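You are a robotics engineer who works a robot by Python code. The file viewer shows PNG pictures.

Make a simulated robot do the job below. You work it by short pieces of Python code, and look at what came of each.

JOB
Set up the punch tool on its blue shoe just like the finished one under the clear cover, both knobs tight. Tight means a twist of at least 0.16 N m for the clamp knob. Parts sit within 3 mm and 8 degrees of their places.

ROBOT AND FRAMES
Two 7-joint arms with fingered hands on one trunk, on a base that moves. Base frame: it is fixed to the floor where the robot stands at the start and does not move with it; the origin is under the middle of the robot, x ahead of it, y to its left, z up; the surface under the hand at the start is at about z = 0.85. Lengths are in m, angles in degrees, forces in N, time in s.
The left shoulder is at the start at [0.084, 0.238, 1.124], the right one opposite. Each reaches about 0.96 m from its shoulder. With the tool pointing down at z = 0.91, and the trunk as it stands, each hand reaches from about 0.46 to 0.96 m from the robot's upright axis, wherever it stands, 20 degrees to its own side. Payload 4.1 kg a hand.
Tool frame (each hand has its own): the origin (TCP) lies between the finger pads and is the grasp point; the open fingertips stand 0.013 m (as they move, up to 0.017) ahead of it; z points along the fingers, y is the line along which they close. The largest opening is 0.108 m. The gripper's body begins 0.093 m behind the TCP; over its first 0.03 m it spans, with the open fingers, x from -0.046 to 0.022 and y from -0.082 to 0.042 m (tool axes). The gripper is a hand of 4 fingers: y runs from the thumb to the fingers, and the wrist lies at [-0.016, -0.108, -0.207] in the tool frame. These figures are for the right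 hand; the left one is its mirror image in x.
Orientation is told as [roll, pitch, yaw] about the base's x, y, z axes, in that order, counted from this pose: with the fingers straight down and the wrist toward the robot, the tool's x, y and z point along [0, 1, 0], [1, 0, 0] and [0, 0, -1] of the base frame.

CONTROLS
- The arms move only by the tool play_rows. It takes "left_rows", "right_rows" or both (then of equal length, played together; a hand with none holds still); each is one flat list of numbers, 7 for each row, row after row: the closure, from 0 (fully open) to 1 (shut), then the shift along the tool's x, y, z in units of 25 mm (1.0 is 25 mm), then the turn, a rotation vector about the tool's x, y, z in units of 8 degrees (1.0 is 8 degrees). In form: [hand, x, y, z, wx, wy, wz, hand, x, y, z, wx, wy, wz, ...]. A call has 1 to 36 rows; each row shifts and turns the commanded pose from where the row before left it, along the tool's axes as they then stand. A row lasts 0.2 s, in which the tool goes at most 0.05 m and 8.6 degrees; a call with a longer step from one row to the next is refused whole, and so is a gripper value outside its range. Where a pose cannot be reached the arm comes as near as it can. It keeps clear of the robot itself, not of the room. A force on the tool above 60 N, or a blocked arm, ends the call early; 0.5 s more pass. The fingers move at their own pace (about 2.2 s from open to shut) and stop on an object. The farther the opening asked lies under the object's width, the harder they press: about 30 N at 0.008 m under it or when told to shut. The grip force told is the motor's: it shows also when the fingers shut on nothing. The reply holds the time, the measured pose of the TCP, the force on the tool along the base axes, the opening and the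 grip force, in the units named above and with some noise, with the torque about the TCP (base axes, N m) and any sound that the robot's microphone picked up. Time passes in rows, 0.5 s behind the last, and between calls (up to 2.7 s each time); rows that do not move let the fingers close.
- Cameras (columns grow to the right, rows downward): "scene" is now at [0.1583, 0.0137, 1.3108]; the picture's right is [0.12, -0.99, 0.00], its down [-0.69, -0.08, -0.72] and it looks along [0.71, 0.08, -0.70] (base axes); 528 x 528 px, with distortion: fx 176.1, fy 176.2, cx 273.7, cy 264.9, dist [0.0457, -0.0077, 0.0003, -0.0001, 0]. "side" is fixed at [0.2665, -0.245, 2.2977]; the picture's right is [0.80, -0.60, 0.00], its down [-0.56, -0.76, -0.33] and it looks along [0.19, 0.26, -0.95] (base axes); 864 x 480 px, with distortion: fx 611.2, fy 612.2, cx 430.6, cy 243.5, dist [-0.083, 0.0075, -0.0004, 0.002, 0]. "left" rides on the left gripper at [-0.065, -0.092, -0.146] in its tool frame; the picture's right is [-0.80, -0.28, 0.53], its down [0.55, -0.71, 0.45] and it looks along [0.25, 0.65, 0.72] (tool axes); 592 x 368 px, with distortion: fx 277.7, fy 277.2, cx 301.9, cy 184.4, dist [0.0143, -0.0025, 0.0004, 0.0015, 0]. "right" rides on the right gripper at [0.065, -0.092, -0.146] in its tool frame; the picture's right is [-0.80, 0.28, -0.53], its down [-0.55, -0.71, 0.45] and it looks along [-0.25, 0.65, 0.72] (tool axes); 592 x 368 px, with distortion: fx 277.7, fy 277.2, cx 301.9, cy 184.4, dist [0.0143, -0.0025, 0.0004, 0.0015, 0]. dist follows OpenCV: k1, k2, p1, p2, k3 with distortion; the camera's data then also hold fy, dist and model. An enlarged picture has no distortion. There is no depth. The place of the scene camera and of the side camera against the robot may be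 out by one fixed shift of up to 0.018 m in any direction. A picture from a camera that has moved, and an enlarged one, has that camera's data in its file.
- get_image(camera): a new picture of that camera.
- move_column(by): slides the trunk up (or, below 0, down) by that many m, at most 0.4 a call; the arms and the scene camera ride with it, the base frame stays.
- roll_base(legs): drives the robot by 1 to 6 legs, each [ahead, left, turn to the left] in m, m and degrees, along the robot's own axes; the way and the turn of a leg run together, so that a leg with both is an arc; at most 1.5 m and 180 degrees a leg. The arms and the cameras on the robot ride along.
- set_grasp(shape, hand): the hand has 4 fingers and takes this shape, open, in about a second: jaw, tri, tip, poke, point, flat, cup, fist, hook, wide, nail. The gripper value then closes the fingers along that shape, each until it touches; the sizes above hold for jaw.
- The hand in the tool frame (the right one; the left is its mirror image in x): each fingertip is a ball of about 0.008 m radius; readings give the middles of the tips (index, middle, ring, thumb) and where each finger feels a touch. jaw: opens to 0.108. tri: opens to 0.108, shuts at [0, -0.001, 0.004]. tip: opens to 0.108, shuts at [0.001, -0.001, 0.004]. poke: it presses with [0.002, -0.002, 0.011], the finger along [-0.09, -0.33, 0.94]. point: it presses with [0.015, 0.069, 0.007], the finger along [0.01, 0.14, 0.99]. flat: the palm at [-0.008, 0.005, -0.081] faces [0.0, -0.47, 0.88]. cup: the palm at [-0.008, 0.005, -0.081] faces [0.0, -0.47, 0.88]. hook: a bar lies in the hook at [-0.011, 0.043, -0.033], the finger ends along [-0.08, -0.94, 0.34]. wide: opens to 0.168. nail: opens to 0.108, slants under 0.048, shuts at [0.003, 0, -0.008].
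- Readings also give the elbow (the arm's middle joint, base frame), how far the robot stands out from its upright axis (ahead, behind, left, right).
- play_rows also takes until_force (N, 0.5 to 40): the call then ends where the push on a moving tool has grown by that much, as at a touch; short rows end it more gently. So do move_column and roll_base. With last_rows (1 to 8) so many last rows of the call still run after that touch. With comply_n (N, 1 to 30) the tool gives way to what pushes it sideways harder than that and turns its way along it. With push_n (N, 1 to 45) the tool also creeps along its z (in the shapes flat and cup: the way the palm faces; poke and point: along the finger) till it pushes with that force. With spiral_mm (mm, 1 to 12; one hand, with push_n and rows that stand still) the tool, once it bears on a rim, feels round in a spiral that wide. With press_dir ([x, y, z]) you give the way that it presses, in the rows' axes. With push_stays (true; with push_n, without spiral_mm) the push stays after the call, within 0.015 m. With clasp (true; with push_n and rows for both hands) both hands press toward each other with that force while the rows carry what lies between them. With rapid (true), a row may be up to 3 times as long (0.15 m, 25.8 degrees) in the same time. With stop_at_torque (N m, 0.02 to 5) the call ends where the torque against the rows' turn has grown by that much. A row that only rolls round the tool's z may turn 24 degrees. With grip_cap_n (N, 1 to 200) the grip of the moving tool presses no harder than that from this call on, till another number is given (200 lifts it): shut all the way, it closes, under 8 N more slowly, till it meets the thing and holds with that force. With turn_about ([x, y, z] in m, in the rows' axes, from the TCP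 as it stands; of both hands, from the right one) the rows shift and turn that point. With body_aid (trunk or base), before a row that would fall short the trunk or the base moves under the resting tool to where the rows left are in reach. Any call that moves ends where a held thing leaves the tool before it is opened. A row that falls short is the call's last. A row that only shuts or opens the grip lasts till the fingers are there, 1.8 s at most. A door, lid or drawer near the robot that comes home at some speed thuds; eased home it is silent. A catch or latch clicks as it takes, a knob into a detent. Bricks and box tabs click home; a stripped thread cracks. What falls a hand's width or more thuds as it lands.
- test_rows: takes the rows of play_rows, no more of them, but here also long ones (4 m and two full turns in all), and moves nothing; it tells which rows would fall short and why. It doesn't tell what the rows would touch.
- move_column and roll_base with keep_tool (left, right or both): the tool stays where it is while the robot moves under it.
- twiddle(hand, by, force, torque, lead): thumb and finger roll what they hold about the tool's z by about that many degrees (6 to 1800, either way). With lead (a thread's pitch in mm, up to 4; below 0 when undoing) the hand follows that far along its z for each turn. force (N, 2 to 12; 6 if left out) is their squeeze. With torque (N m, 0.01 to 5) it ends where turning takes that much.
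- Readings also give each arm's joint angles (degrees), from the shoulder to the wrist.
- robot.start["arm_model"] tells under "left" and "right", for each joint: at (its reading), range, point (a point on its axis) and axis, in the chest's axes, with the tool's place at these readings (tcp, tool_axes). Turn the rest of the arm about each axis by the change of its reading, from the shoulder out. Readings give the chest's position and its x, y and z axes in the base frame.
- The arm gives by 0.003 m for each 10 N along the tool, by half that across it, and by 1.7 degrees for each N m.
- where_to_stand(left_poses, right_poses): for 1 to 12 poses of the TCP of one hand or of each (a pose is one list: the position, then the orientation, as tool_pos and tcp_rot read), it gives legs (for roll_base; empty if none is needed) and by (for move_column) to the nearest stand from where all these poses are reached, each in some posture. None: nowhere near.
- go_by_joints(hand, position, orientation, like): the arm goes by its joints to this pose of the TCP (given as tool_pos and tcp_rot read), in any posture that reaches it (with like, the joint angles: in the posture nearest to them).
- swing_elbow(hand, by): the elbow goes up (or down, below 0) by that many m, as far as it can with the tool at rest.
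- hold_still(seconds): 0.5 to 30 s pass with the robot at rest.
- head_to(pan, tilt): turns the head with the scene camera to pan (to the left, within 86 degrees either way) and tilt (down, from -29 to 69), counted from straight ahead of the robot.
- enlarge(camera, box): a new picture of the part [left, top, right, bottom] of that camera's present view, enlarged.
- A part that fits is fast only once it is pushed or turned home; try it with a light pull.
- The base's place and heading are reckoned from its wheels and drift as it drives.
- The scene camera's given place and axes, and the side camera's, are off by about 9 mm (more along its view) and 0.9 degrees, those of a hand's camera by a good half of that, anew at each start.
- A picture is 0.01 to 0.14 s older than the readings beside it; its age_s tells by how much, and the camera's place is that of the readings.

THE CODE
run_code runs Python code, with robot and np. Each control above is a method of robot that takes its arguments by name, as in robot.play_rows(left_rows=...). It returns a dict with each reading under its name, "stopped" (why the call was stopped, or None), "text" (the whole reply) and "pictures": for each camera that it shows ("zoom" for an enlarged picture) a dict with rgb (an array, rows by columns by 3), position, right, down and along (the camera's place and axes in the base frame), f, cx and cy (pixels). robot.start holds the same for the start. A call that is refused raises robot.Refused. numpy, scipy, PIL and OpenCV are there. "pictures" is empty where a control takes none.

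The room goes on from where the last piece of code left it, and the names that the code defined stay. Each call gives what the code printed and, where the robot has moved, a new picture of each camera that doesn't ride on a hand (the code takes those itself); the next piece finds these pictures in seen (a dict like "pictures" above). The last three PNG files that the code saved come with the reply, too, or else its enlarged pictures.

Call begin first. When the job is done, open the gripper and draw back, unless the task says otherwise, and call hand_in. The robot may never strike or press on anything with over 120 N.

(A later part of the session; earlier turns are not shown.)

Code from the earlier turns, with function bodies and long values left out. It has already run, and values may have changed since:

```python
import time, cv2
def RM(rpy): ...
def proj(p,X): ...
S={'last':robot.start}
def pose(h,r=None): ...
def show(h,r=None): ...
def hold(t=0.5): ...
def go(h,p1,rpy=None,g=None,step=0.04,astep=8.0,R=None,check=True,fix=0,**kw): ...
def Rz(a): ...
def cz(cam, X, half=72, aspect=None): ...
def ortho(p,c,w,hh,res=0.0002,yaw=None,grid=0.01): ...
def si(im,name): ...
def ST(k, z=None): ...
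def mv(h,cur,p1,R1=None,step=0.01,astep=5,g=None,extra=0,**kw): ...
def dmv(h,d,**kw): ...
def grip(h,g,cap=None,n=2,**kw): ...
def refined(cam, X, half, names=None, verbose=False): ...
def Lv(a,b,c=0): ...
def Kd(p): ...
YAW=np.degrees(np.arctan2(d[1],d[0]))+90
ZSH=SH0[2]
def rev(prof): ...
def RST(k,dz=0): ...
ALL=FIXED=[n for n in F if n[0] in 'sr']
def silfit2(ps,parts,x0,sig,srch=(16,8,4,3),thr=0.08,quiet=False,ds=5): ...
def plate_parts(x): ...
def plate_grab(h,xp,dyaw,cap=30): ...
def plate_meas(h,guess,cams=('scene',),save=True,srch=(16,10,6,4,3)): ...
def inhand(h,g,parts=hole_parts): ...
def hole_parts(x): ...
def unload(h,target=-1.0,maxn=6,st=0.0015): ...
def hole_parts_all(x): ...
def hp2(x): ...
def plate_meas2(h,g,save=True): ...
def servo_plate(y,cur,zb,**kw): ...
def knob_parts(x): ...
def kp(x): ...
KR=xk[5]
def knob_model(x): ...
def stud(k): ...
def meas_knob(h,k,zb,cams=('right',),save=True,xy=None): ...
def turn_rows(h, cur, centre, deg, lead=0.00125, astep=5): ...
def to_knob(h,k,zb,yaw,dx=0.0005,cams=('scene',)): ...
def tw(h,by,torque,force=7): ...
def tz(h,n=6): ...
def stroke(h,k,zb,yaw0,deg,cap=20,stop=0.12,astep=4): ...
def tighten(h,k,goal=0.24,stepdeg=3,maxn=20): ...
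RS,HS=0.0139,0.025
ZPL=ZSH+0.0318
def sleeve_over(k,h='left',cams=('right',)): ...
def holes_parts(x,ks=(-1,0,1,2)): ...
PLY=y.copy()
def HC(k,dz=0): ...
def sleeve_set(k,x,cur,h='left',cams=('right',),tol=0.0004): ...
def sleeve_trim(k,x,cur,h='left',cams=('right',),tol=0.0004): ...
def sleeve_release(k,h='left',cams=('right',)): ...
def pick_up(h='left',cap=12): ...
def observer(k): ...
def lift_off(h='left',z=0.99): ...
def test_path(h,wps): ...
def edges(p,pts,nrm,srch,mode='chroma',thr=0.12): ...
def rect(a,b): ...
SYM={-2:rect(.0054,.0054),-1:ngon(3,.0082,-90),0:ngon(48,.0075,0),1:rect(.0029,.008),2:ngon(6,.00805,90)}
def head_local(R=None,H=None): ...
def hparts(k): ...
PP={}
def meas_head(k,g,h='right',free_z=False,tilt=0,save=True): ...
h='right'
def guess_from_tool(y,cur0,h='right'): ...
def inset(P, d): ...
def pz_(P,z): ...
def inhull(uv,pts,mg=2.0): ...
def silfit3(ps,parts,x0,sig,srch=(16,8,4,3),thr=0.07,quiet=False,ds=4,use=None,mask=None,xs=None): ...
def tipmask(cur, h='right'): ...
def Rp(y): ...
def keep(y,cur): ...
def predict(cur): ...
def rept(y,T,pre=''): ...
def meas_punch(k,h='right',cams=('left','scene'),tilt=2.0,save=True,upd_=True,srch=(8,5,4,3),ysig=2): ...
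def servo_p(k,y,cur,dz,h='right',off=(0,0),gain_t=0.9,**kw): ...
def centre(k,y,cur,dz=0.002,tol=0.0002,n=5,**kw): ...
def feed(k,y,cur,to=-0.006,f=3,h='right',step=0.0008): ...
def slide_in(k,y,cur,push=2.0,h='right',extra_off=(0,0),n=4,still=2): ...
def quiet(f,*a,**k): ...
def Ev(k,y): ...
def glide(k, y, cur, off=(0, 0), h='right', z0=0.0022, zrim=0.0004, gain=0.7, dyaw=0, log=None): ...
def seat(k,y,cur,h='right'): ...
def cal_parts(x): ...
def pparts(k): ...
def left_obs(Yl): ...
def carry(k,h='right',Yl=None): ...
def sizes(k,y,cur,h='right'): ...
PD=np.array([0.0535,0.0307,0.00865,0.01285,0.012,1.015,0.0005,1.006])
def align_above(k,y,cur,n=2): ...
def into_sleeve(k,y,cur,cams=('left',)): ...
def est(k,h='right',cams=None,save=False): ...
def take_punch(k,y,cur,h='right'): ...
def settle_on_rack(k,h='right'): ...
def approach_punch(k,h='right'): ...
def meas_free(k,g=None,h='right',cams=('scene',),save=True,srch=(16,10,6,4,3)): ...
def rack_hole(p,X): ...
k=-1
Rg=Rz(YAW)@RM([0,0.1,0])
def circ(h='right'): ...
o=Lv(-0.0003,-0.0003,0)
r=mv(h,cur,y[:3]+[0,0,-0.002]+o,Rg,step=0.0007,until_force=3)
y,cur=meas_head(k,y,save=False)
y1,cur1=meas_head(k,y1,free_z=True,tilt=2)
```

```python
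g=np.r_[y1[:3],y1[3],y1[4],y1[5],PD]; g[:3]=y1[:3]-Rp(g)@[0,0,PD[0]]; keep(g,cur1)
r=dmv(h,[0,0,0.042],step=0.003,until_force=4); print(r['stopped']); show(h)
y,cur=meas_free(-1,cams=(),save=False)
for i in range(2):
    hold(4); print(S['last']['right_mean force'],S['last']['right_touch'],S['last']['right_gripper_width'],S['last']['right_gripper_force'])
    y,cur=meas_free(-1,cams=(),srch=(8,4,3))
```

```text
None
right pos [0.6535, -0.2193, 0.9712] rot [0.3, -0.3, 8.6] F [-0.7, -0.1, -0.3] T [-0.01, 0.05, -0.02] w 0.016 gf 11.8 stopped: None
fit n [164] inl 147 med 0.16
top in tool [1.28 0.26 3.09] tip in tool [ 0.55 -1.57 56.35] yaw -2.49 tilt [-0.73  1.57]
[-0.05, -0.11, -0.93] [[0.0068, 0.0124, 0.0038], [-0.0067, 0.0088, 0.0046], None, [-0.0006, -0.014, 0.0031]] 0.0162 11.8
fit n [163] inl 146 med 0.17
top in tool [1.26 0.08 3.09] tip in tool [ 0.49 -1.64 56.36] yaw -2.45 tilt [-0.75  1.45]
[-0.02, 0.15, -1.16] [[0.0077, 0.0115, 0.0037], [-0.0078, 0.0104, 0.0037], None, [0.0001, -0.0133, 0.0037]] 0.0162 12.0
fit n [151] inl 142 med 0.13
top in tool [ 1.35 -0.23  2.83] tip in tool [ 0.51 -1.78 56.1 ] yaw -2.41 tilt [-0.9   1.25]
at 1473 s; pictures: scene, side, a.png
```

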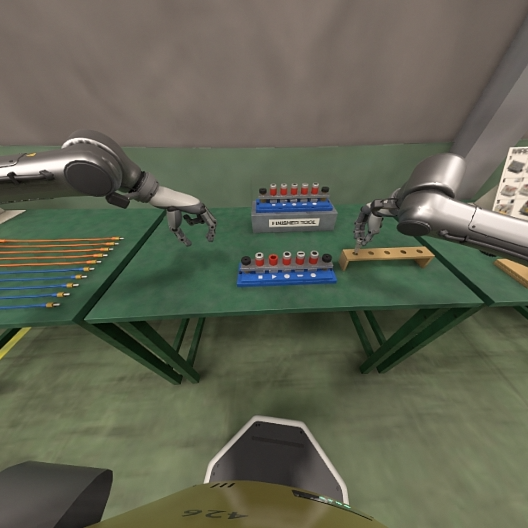

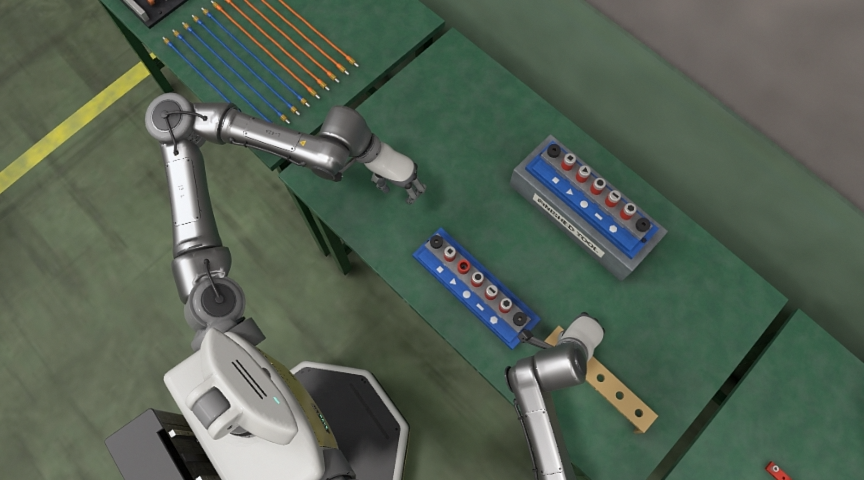

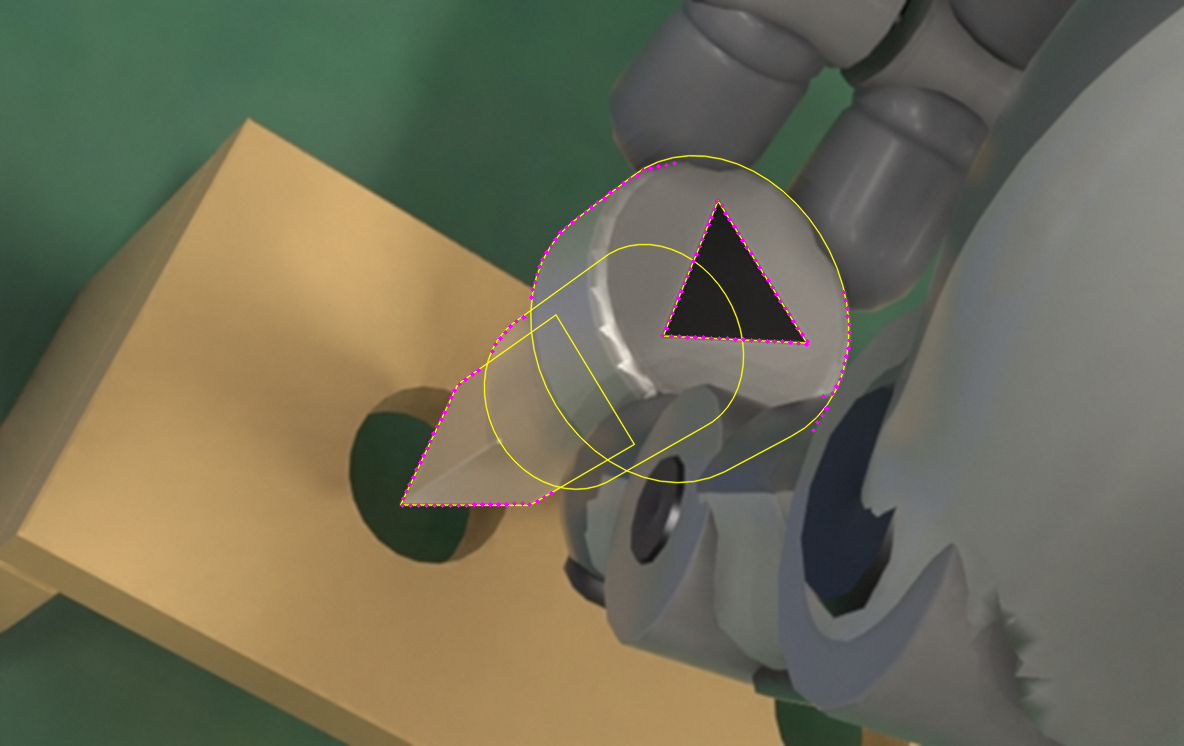

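```python
Rg=pose(h)[1]
y,cur=carry(-1); y2=sizes(-1,y,cur)
y,cur=align_above(-1,y,cur)
```

```text
right pos [0.5828, 0.0568, 1.0035] rot [0.2, -0.3, 8.6] F [-0.4, -0.3, -1.1] T [0.03, -0.01, 0.01] w 0.0166 gf 12.5 stopped: None
[[0.007, 0.0112, 0.0046], [-0.0065, 0.0099, 0.0036], None, [-0.0001, -0.013, 0.0026]]
fit n [153, 149, 75] inl 306 med 0.4
pred tip err [ 2.22 -1.16 40.43] yaw -2.5 tilt [-0.92  1.27]
meas tip err [ 2.74  0.54 40.91] yaw -1.71 tilt [0.82 0.54]
fit n [153, 149, 75] inl 308 med 0.38
pred tip err [ 2.74  0.54 40.91] yaw -1.71 tilt [0.82 0.54]
meas tip err [ 2.75  0.54 40.91] yaw -1.71 tilt [0.82 0.54]
fit n [154, 149, 76] inl 308 med 0.33
free tip err [ 2.85  0.5  40.87] yaw -1.78 tilt [0.79 0.43]
[  53.3379   30.4102    8.6198   12.85     12.     1026.0799    0.5    1006.    ]
fit n [41, 52, 38] inl 104 med 0.27
profile only tip err [ 2.8   0.52 40.95] yaw -1.96 tilt [0.79 0.43]
fit n [151, 139, 72] inl 313 med 0.41
pred tip err [-0.54  0.48 31.11] yaw 0.08 tilt [-0.06  0.26]
meas tip err [-0.52  0.48 30.97] yaw -0.02 tilt [-0.01  0.32]
fit n [143, 137, 73] inl 320 med 0.25
pred tip err [ 0.3   0.19 28.82] yaw 0.01 tilt [ 0.08 -0.13]
meas tip err [ 0.36  0.22 28.68] yaw -0.03 tilt [ 0.16 -0.06]
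in-hand spread [0.03 0.06 0.13]
at 1481 s; pictures: scene, side, a.png, b.png, c.png
```

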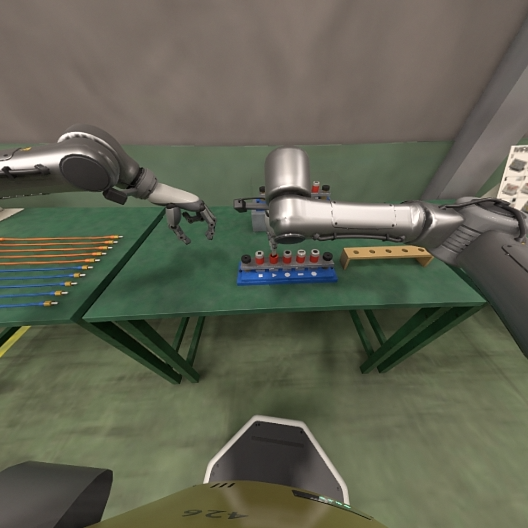

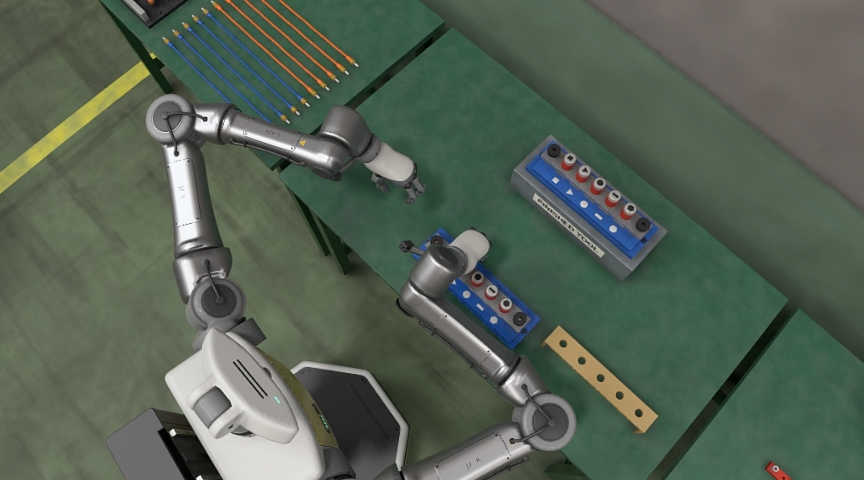

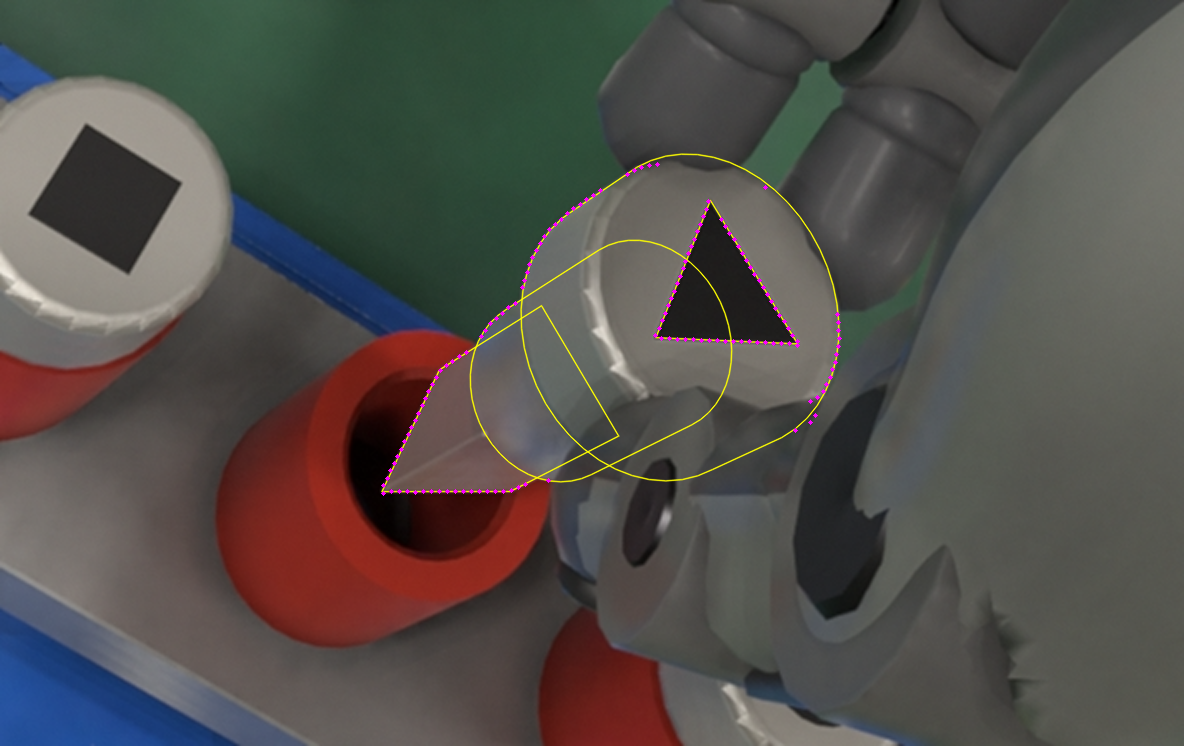

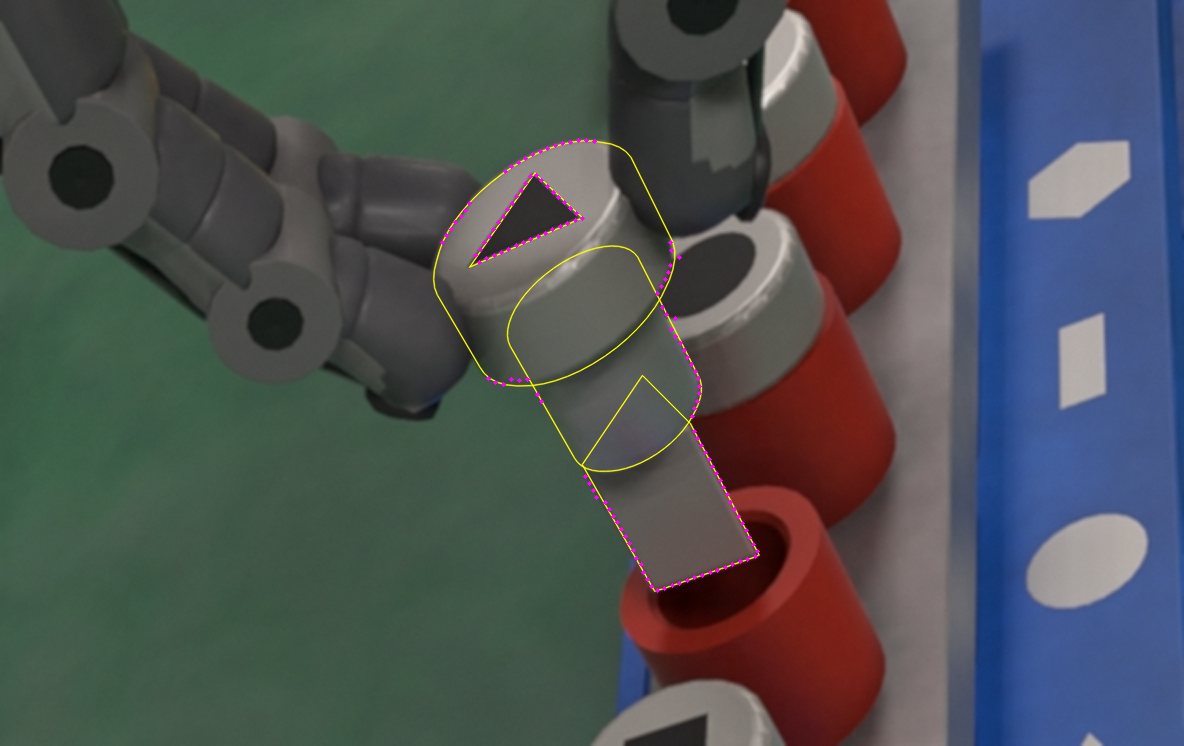

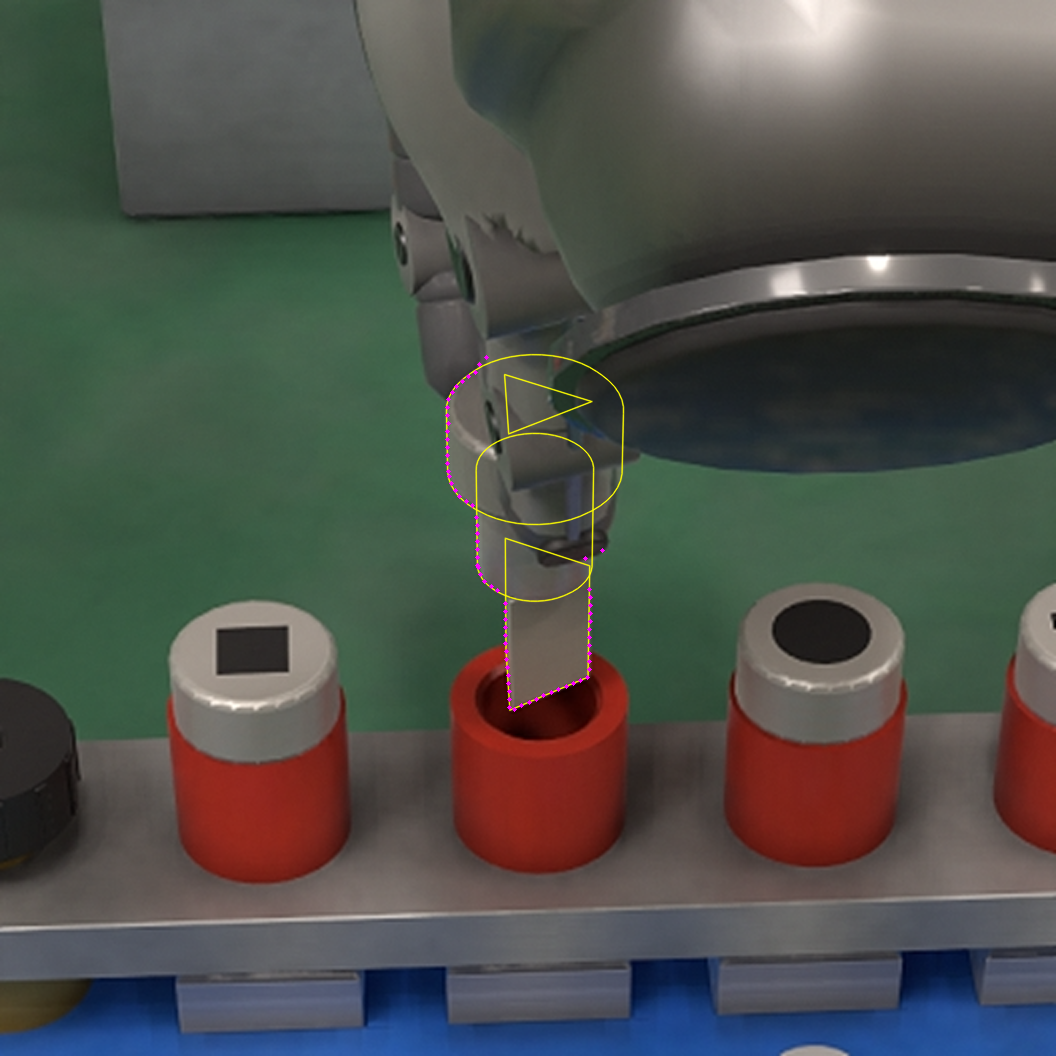

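```python
CAMS=('left',)
y,cur=into_sleeve(-1,y,cur,cams=CAMS)
LOG=[]
for off in [(0,0),(-0.3,-0.3),(0.3,0.1),(-0.2,0.35)]:
    ok,y,cur=glide(-1,y,cur,off,log=LOG,gain=0.6)
    if ok: break
show(h); y,cur=est(-1,save=True); print(ok,Ev(-1,y),y[3]-PLY[3])
if ok: y,cur=seat(-1,y,cur); print('yaw',y[3]-PLY[3])
```

```text
[-0.21 -0.37 17.49] yaw 1.67 [ 0.13 -0.1 ]
[-0.73 -0.02  7.32] yaw -1.28 [-0.21  0.14]
[0.89 0.27 4.53] yaw -0.29 [-0.35 -0.06]
rim (0, 0) F -0.4 yaw 0.64 [[-0.45, 0.33, 1.3], [0.08, 0.09, 0.77], [0.46, -0.43, 0.48]]
IN [[0.21, -0.64, 2.56], [-0.27, 0.09, 2.06], [-0.5, -0.19, 1.62], [-0.27, -1.29, 0.61], [-0.83, -0.52, 0.65], [0.29, -0.81, 0.53], [0.78, 0.06, -0.09], [0.52, 0.07, -1.85]]
right pos [0.5808, 0.0554, 0.9606] rot [-0.7, -1.0, 11.5] F [0.3, 0.1, -1.1] T [0.0, -0.05, 0.02] w 0.0179 gf 11.3 stopped: None
True [ 0.5234  0.0684 -1.854 ] 0.5945772050696352
right pos [0.5802, 0.0549, 0.9548] rot [-0.7, -1.0, 11.5] F [1.3, -0.1, -0.3] T [0.04, 0.01, 0.02] w 0.0175 gf 12.0 stopped: None
[-0.29 -0.2  -7.55] head top over shoe 77.57
right pos [0.5792, 0.0555, 0.9485] rot [-0.8, -1.0, 11.5] F [0.4, 0.0, -0.4] T [0.03, -0.01, 0.0] w 0.018 gf 12.0 stopped: None
[ -0.57   0.14 -14.16] head top over shoe 70.96
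right pos [0.5802, 0.0571, 0.947] rot [-0.7, -1.0, 11.5] F [-0.1, -0.8, 0.6] T [-0.01, -0.03, -0.01] w 0.0177 gf 11.7 stopped: None
[  0.09   0.15 -16.34] head top over shoe 68.78
yaw 0.3469574489831171
at 1505 s; pictures: scene, side, a.png, b.png
```

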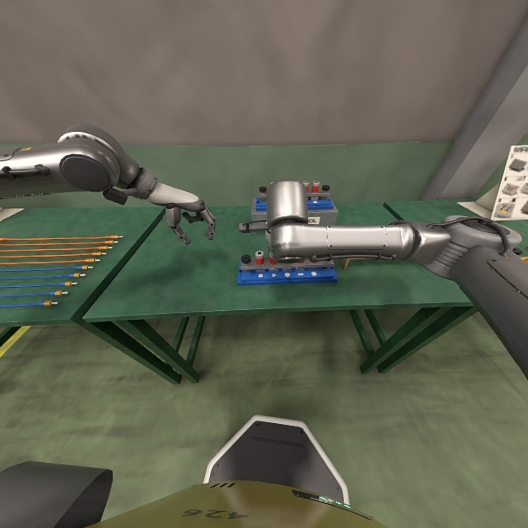

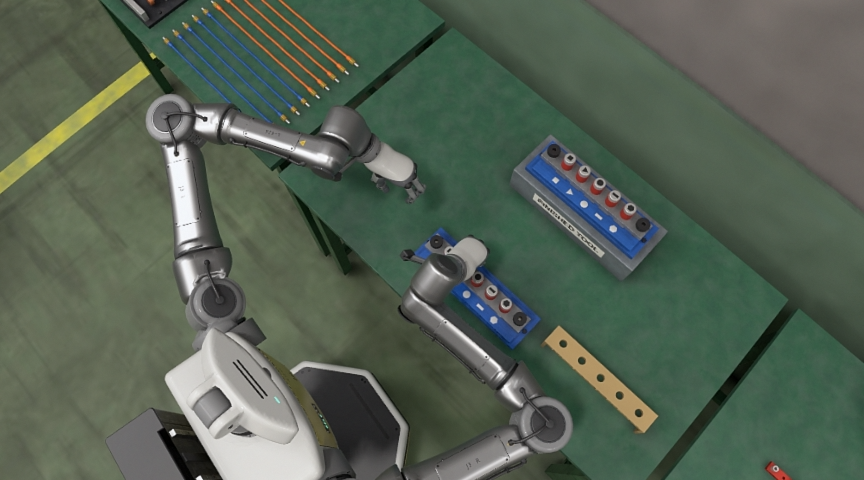

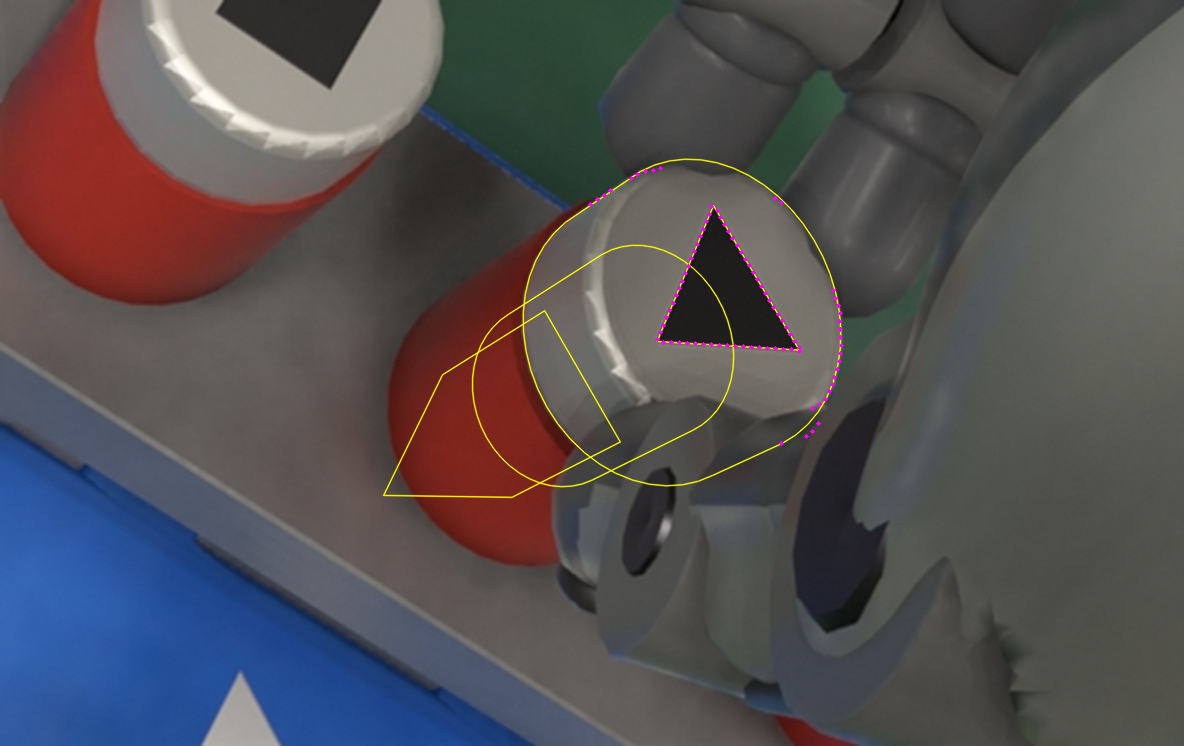

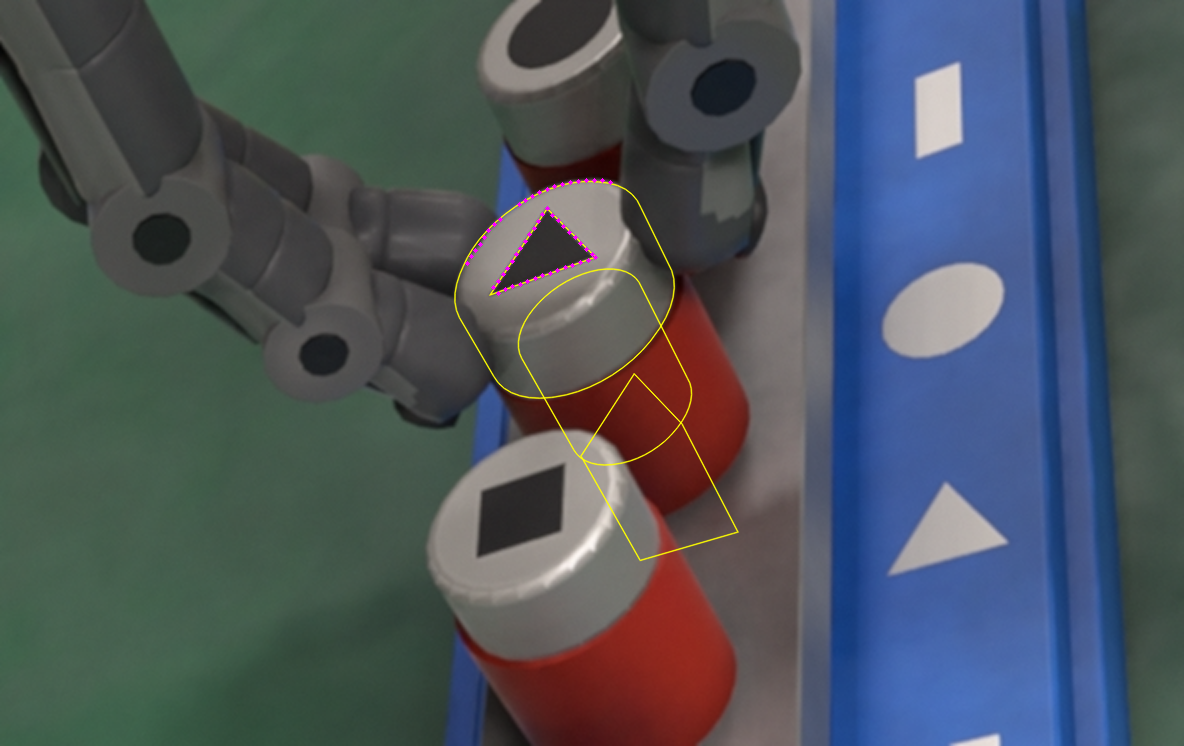

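```python
grip(h,0.66,n=3); show(h)
lift_off('right',z=1.02)
go('right',[0.615,-0.24,1.02],[0,0,62],step=0.03); show('right')
p1=refined('scene',ST(0,ZSH+0.03),56,ALL); p2=refined('scene',RST(0,0.03),46,ALL)
si(cv2.resize(p1['rgb'],None,fx=2,fy=2,interpolation=cv2.INTER_CUBIC)[300:780],'a.png'); si(cv2.resize(p2['rgb'],None,fx=2,fy=2,interpolation=cv2.INTER_CUBIC)[300:780],'b.png')
ps1=cz('side',ST(0,ZSH+0.05),100); ps2=cz('side',RST(0,0.05),100)
im=np.vstack([ortho(ps2,RST(0,0.069),0.36,0.12,res=0.0003,grid=0),ortho(ps1,ST(0,ZSH+0.069),0.36,0.12,res=0.0003,grid=0)]); si(im,'c.png')
```

```text
right pos [0.5798, 0.0558, 0.9451] rot [-0.8, -1.0, 11.5] F [-0.1, 0.5, -0.3] T [-0.04, 0.03, -0.01] w 0.0363 gf 0.0 stopped: None
right pos [0.614, -0.2397, 1.0177] rot [-0.1, 0.2, 62.0] F [0.2, 0.1, -0.9] T [0.01, -0.01, 0.01] w 0.0363 gf 0.0 stopped: None
at 1512 s; pictures: scene, side, a.png, b.png, c.png
```

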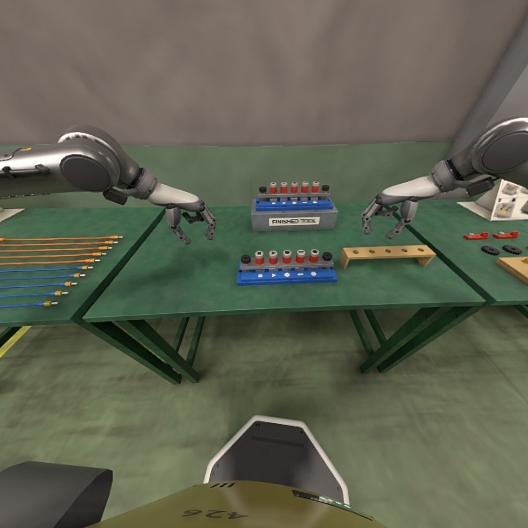

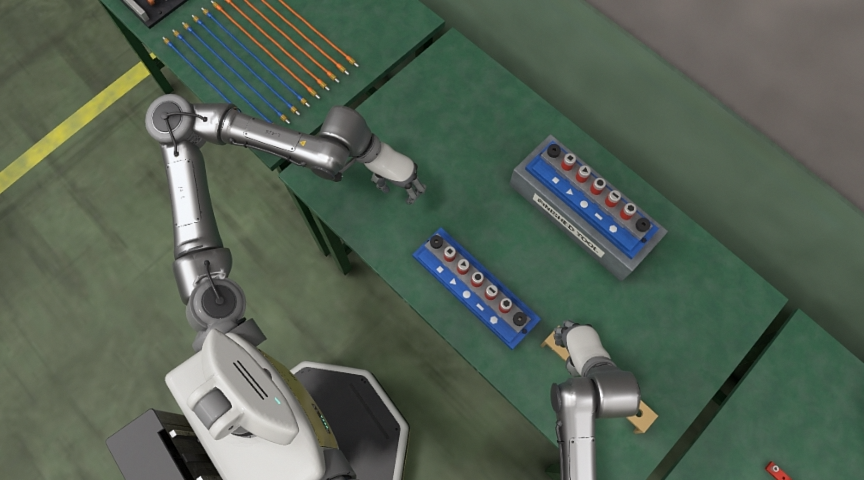

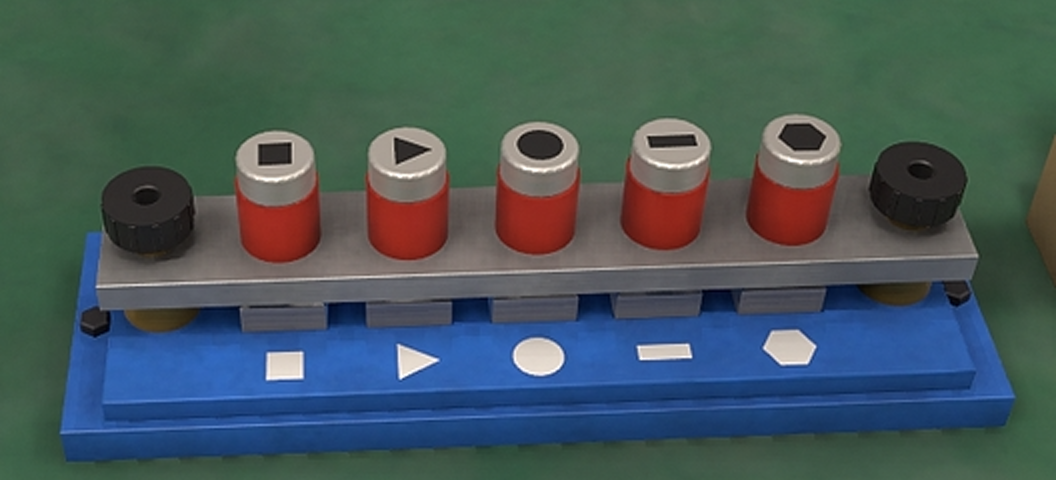

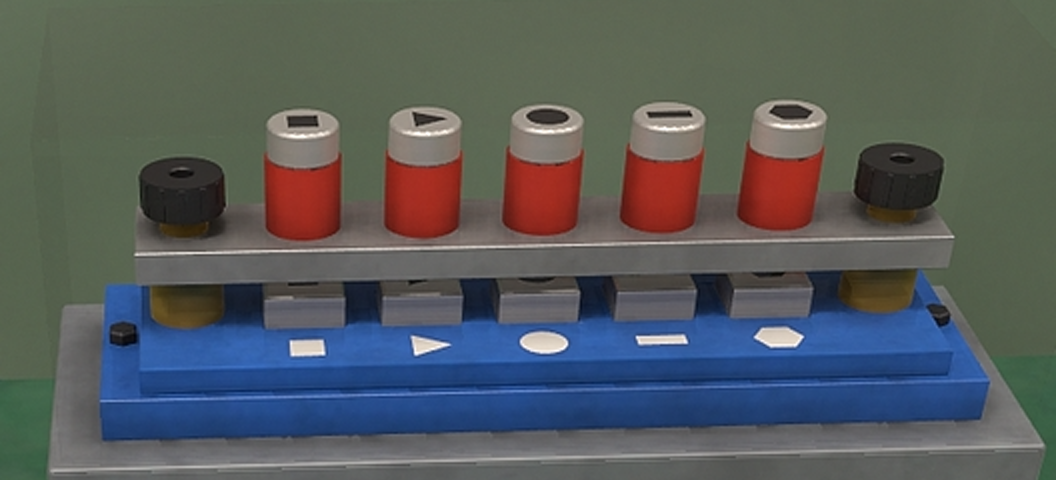

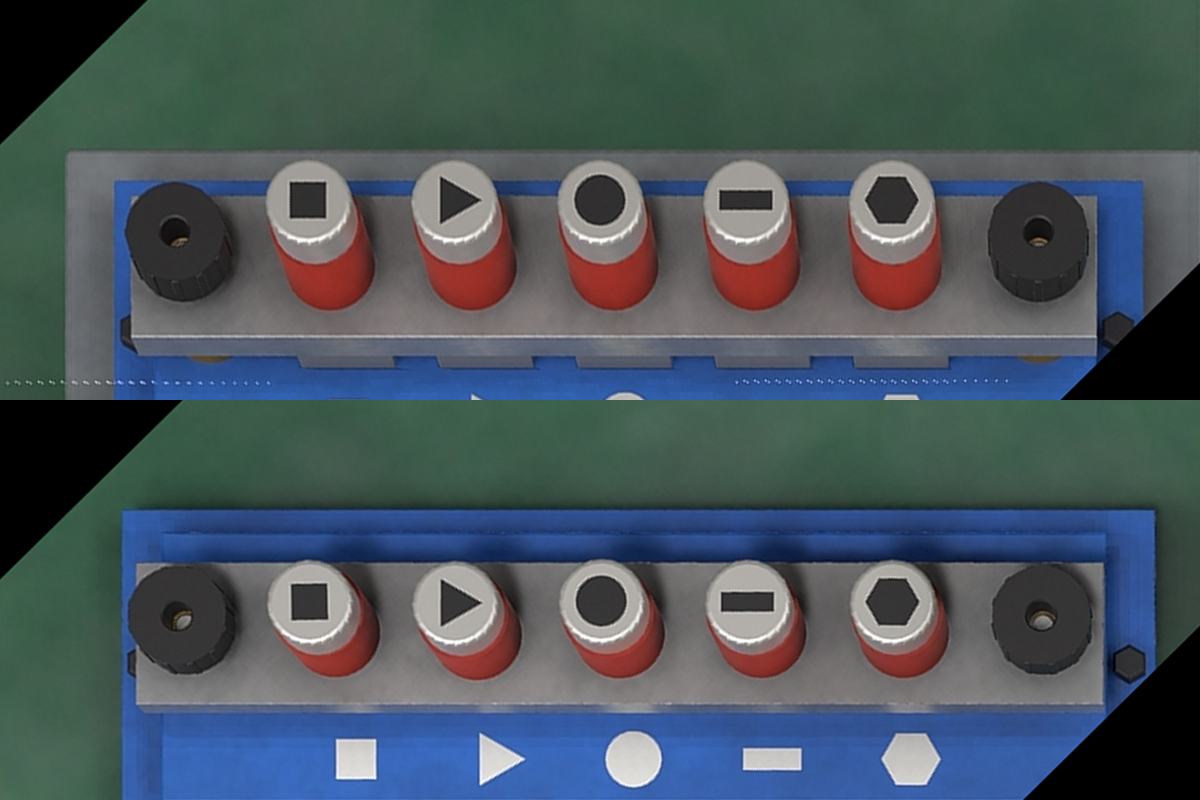

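```python
for k in range(-2,3):
    X=ST(k,ZSH+0.069); ps_=[refined('left',X-[0,0,0.012],60,ALL),refined('right',X-[0,0,0.012],60,ALL),refined('scene',X-[0,0,0.012],22,ALL)]
    f=lambda x:[(pz_(SYM[k]*1.006,0)@Rz(x[3]).T+x[:3],'dark')]
    yh=silfit2(ps_,f,np.r_[X,YAW],[.002,.002,.002,4 if k else 0],srch=(8,5,3),ds=3,quiet=True)
    fs=lambda x:[(rev([(RS,0),(RS,HS)])+x[:3],'chroma')]
    ys=silfit2(ps_,fs,ST(k,ZPL),[.002,.002,0],srch=(6,4,3),ds=4,quiet=True)
    print(k,'head',(Rz(YAW).T@(yh[:3]-ST(k,ZSH))*1000).round(2),'yaw',round(yh[3]-YAW,1),' sleeve',(Rz(YAW).T@(ys[:3]-ST(k,ZPL))*1000).round(2)[:2])
```

```text
-2 head [-0.21 -0.28 68.83] yaw 1.1  sleeve [ 0.16 -0.19]
-1 head [-0.54  0.02 68.87] yaw 0.1  sleeve [-0.65 -0.02]
0 head [ 0.03 -0.24 68.9 ] yaw 0.0  sleeve [-0.16 -0.32]
1 head [-0.2  -0.32 68.88] yaw 0.2  sleeve [ 0.01 -0.16]
2 head [-0.25 -0.02 68.93] yaw -0.2  sleeve [-0.04 -0.29]
at 1512 s; pictures: 3145_zoom.png, 3146_zoom.png, 3147_zoom.png
```

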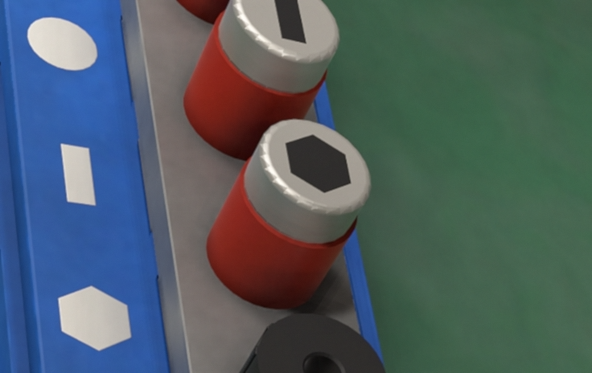

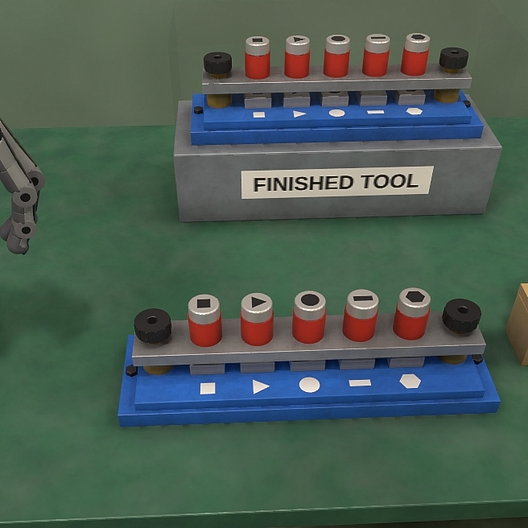

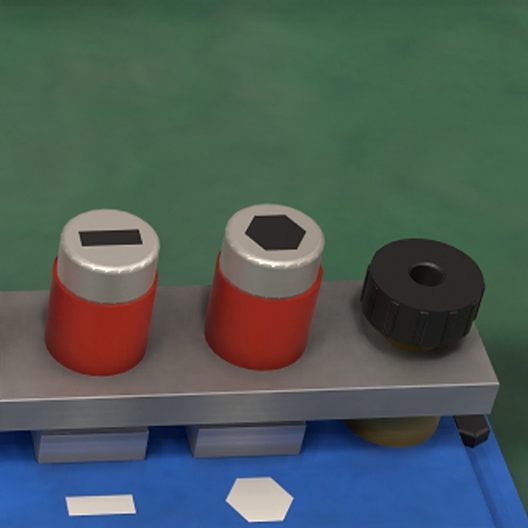

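```python
print(KR)
left_obs(0.15)
go('right',ST(3,1.0),[0,0,YAW+8],g=0.55,step=0.025,astep=6); show('right')
go('right',ST(3,0.955),[0,0,YAW+8],step=0.008,until_force=4); show('right')
x,cur=meas_knob('right',3,ZSH+0.032,cams=('scene',))
```

```text
0.014866911728206419
right pos [0.6062, -0.1166, 1.0027] rot [0.4, -0.2, 16.5] F [-0.1, 0.8, -0.5] T [-0.01, -0.03, 0.0] w 0.0461 gf 0.0 stopped: None
right pos [0.6063, -0.1157, 0.9538] rot [-0.3, 0.2, 16.8] F [0.3, -0.4, 0.7] T [0.01, -0.01, -0.02] w 0.0461 gf 0.1 stopped: None
fit n 129 inl 107 med 0.23
size [14.9846 20.    ] [91, 38]
err mm [ 0.65  0.   31.62] tilt [ 0.4  -0.67]
['s_tr', 's_ci', 's_sl', 's_hx', 'r_tr', 'r_ci', 'r_sl', 'r_hx']
at 1519 s; pictures: scene, side, a.png, b.png
```

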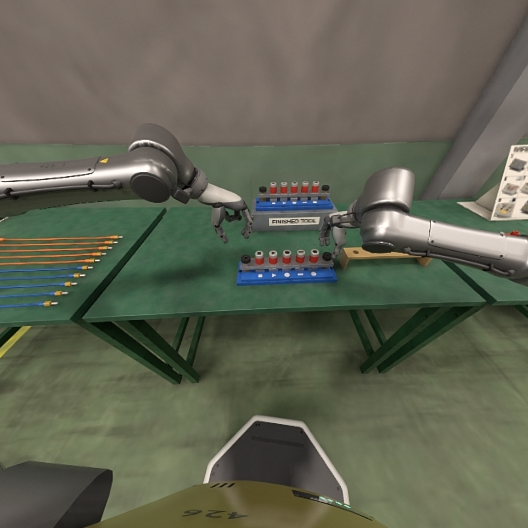

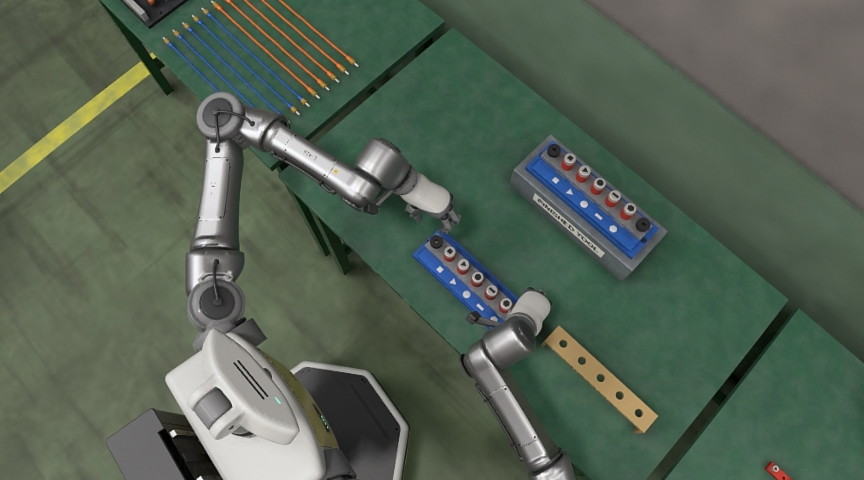

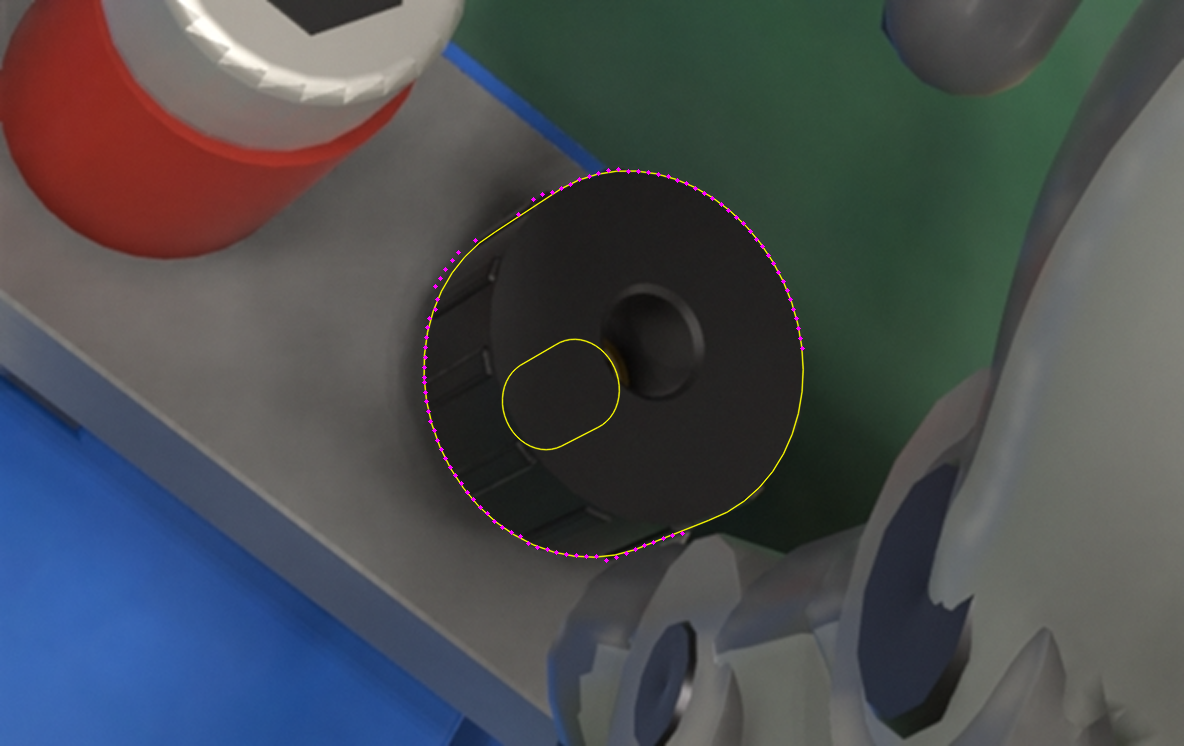

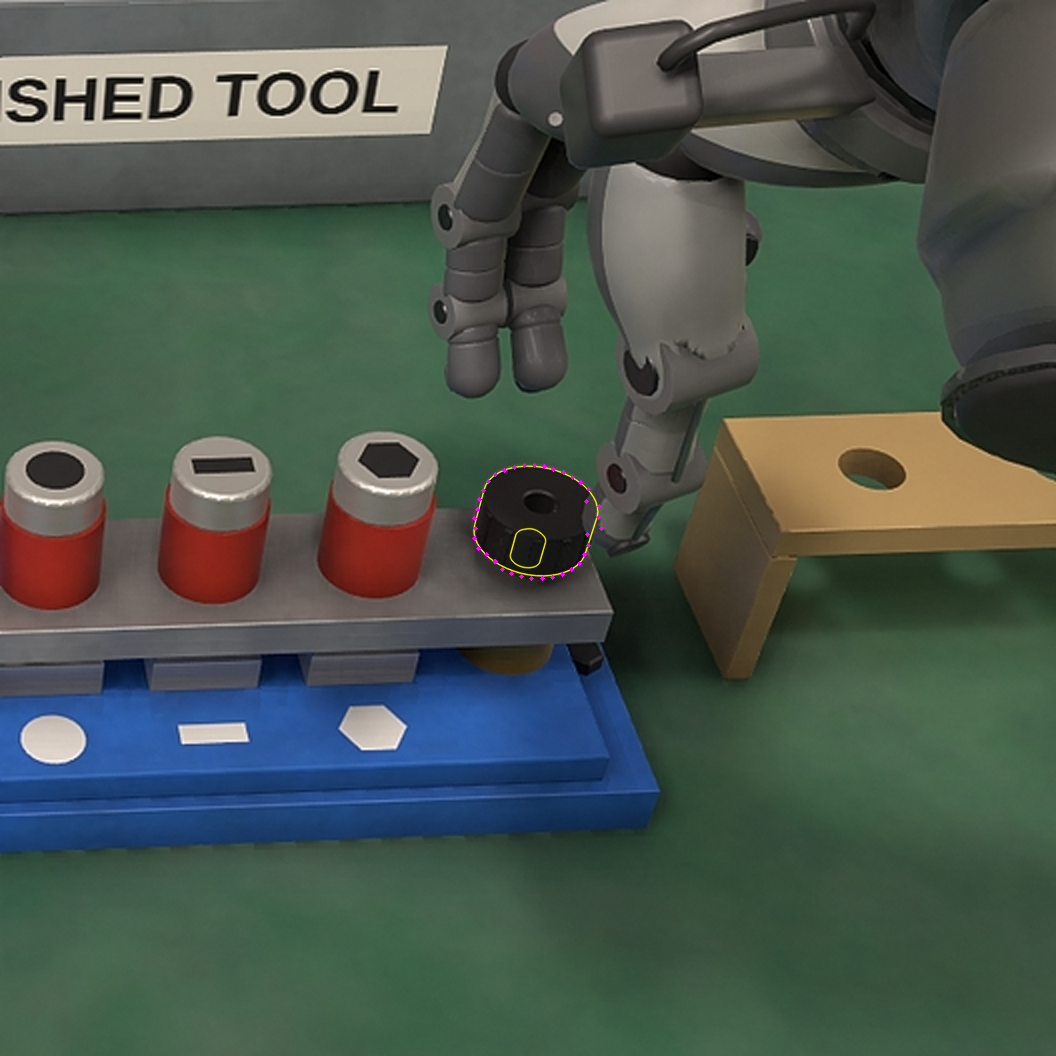

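```python
def unwrap(p,k,a0=100,a1=230):
    A,Z=np.meshgrid(np.radians(np.arange(a0,a1,0.125)+YAW),np.arange(0.054,0.036,-0.0001))
    X=ST(k,ZSH)+np.stack([0.0152*np.cos(A),0.0152*np.sin(A),Z],-1)
    uv=proj(p,X.reshape(-1,3)).reshape(*A.shape,2).astype(np.float32)
    im=cv2.remap(p['rgb'],uv[...,0],uv[...,1],cv2.INTER_CUBIC).astype(float); im=np.clip(im*3,0,255).astype(np.uint8).copy()
    im[:8,::80]=(255,255,0); return im
kv=lambda h,k: refined(h,ST(k,ZSH+0.044),60,ALL)
h='right'; k=3
to_knob(h,k,ZSH+0.032,YAW+8,dx=0.0)
U0=unwrap(kv(h,k),k); t0,f0=tz(h,4); print('free',t0.round(3),f0.round(1))
grip(h,1.0,cap=12,n=3); show(h); print(S['last'].get(h+'_touch'))
t=tighten(h,k,goal=0.205,stepdeg=2,maxn=10)
U1=unwrap(kv(h,k),k)
si(np.vstack([U0,U1]),'a.png'); si(refined('scene',ST(k,ZSH+0.05),30,ALL)['rgb'],'b.png')
```

```text
knob top in tool [-0.1 -0.4 -1.5] ['s_ci', 's_sl', 's_hx', 'r_sl', 'r_hx']
free [-0.005  0.005 -0.01 ] [ 0.2  0.  -0.1]
right pos [0.6053, -0.1159, 0.9256] rot [0.1, -0.3, 16.7] F [-0.1, -1.4, -0.5] T [0.01, 0.02, 0.0] w 0.0221 gf 11.6 stopped: None
[[0.0065, 0.0126, 0.0039], [-0.0072, 0.0132, 0.0035], None, [-0.0019, -0.0141, 0.0026]]
yaw 15.3 T [ 0.017 -0.03   0.228] F [-0.5 -0.2 -0. ] gf 30.2 []
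at 1531 s; pictures: scene, side, a.png, b.png
```

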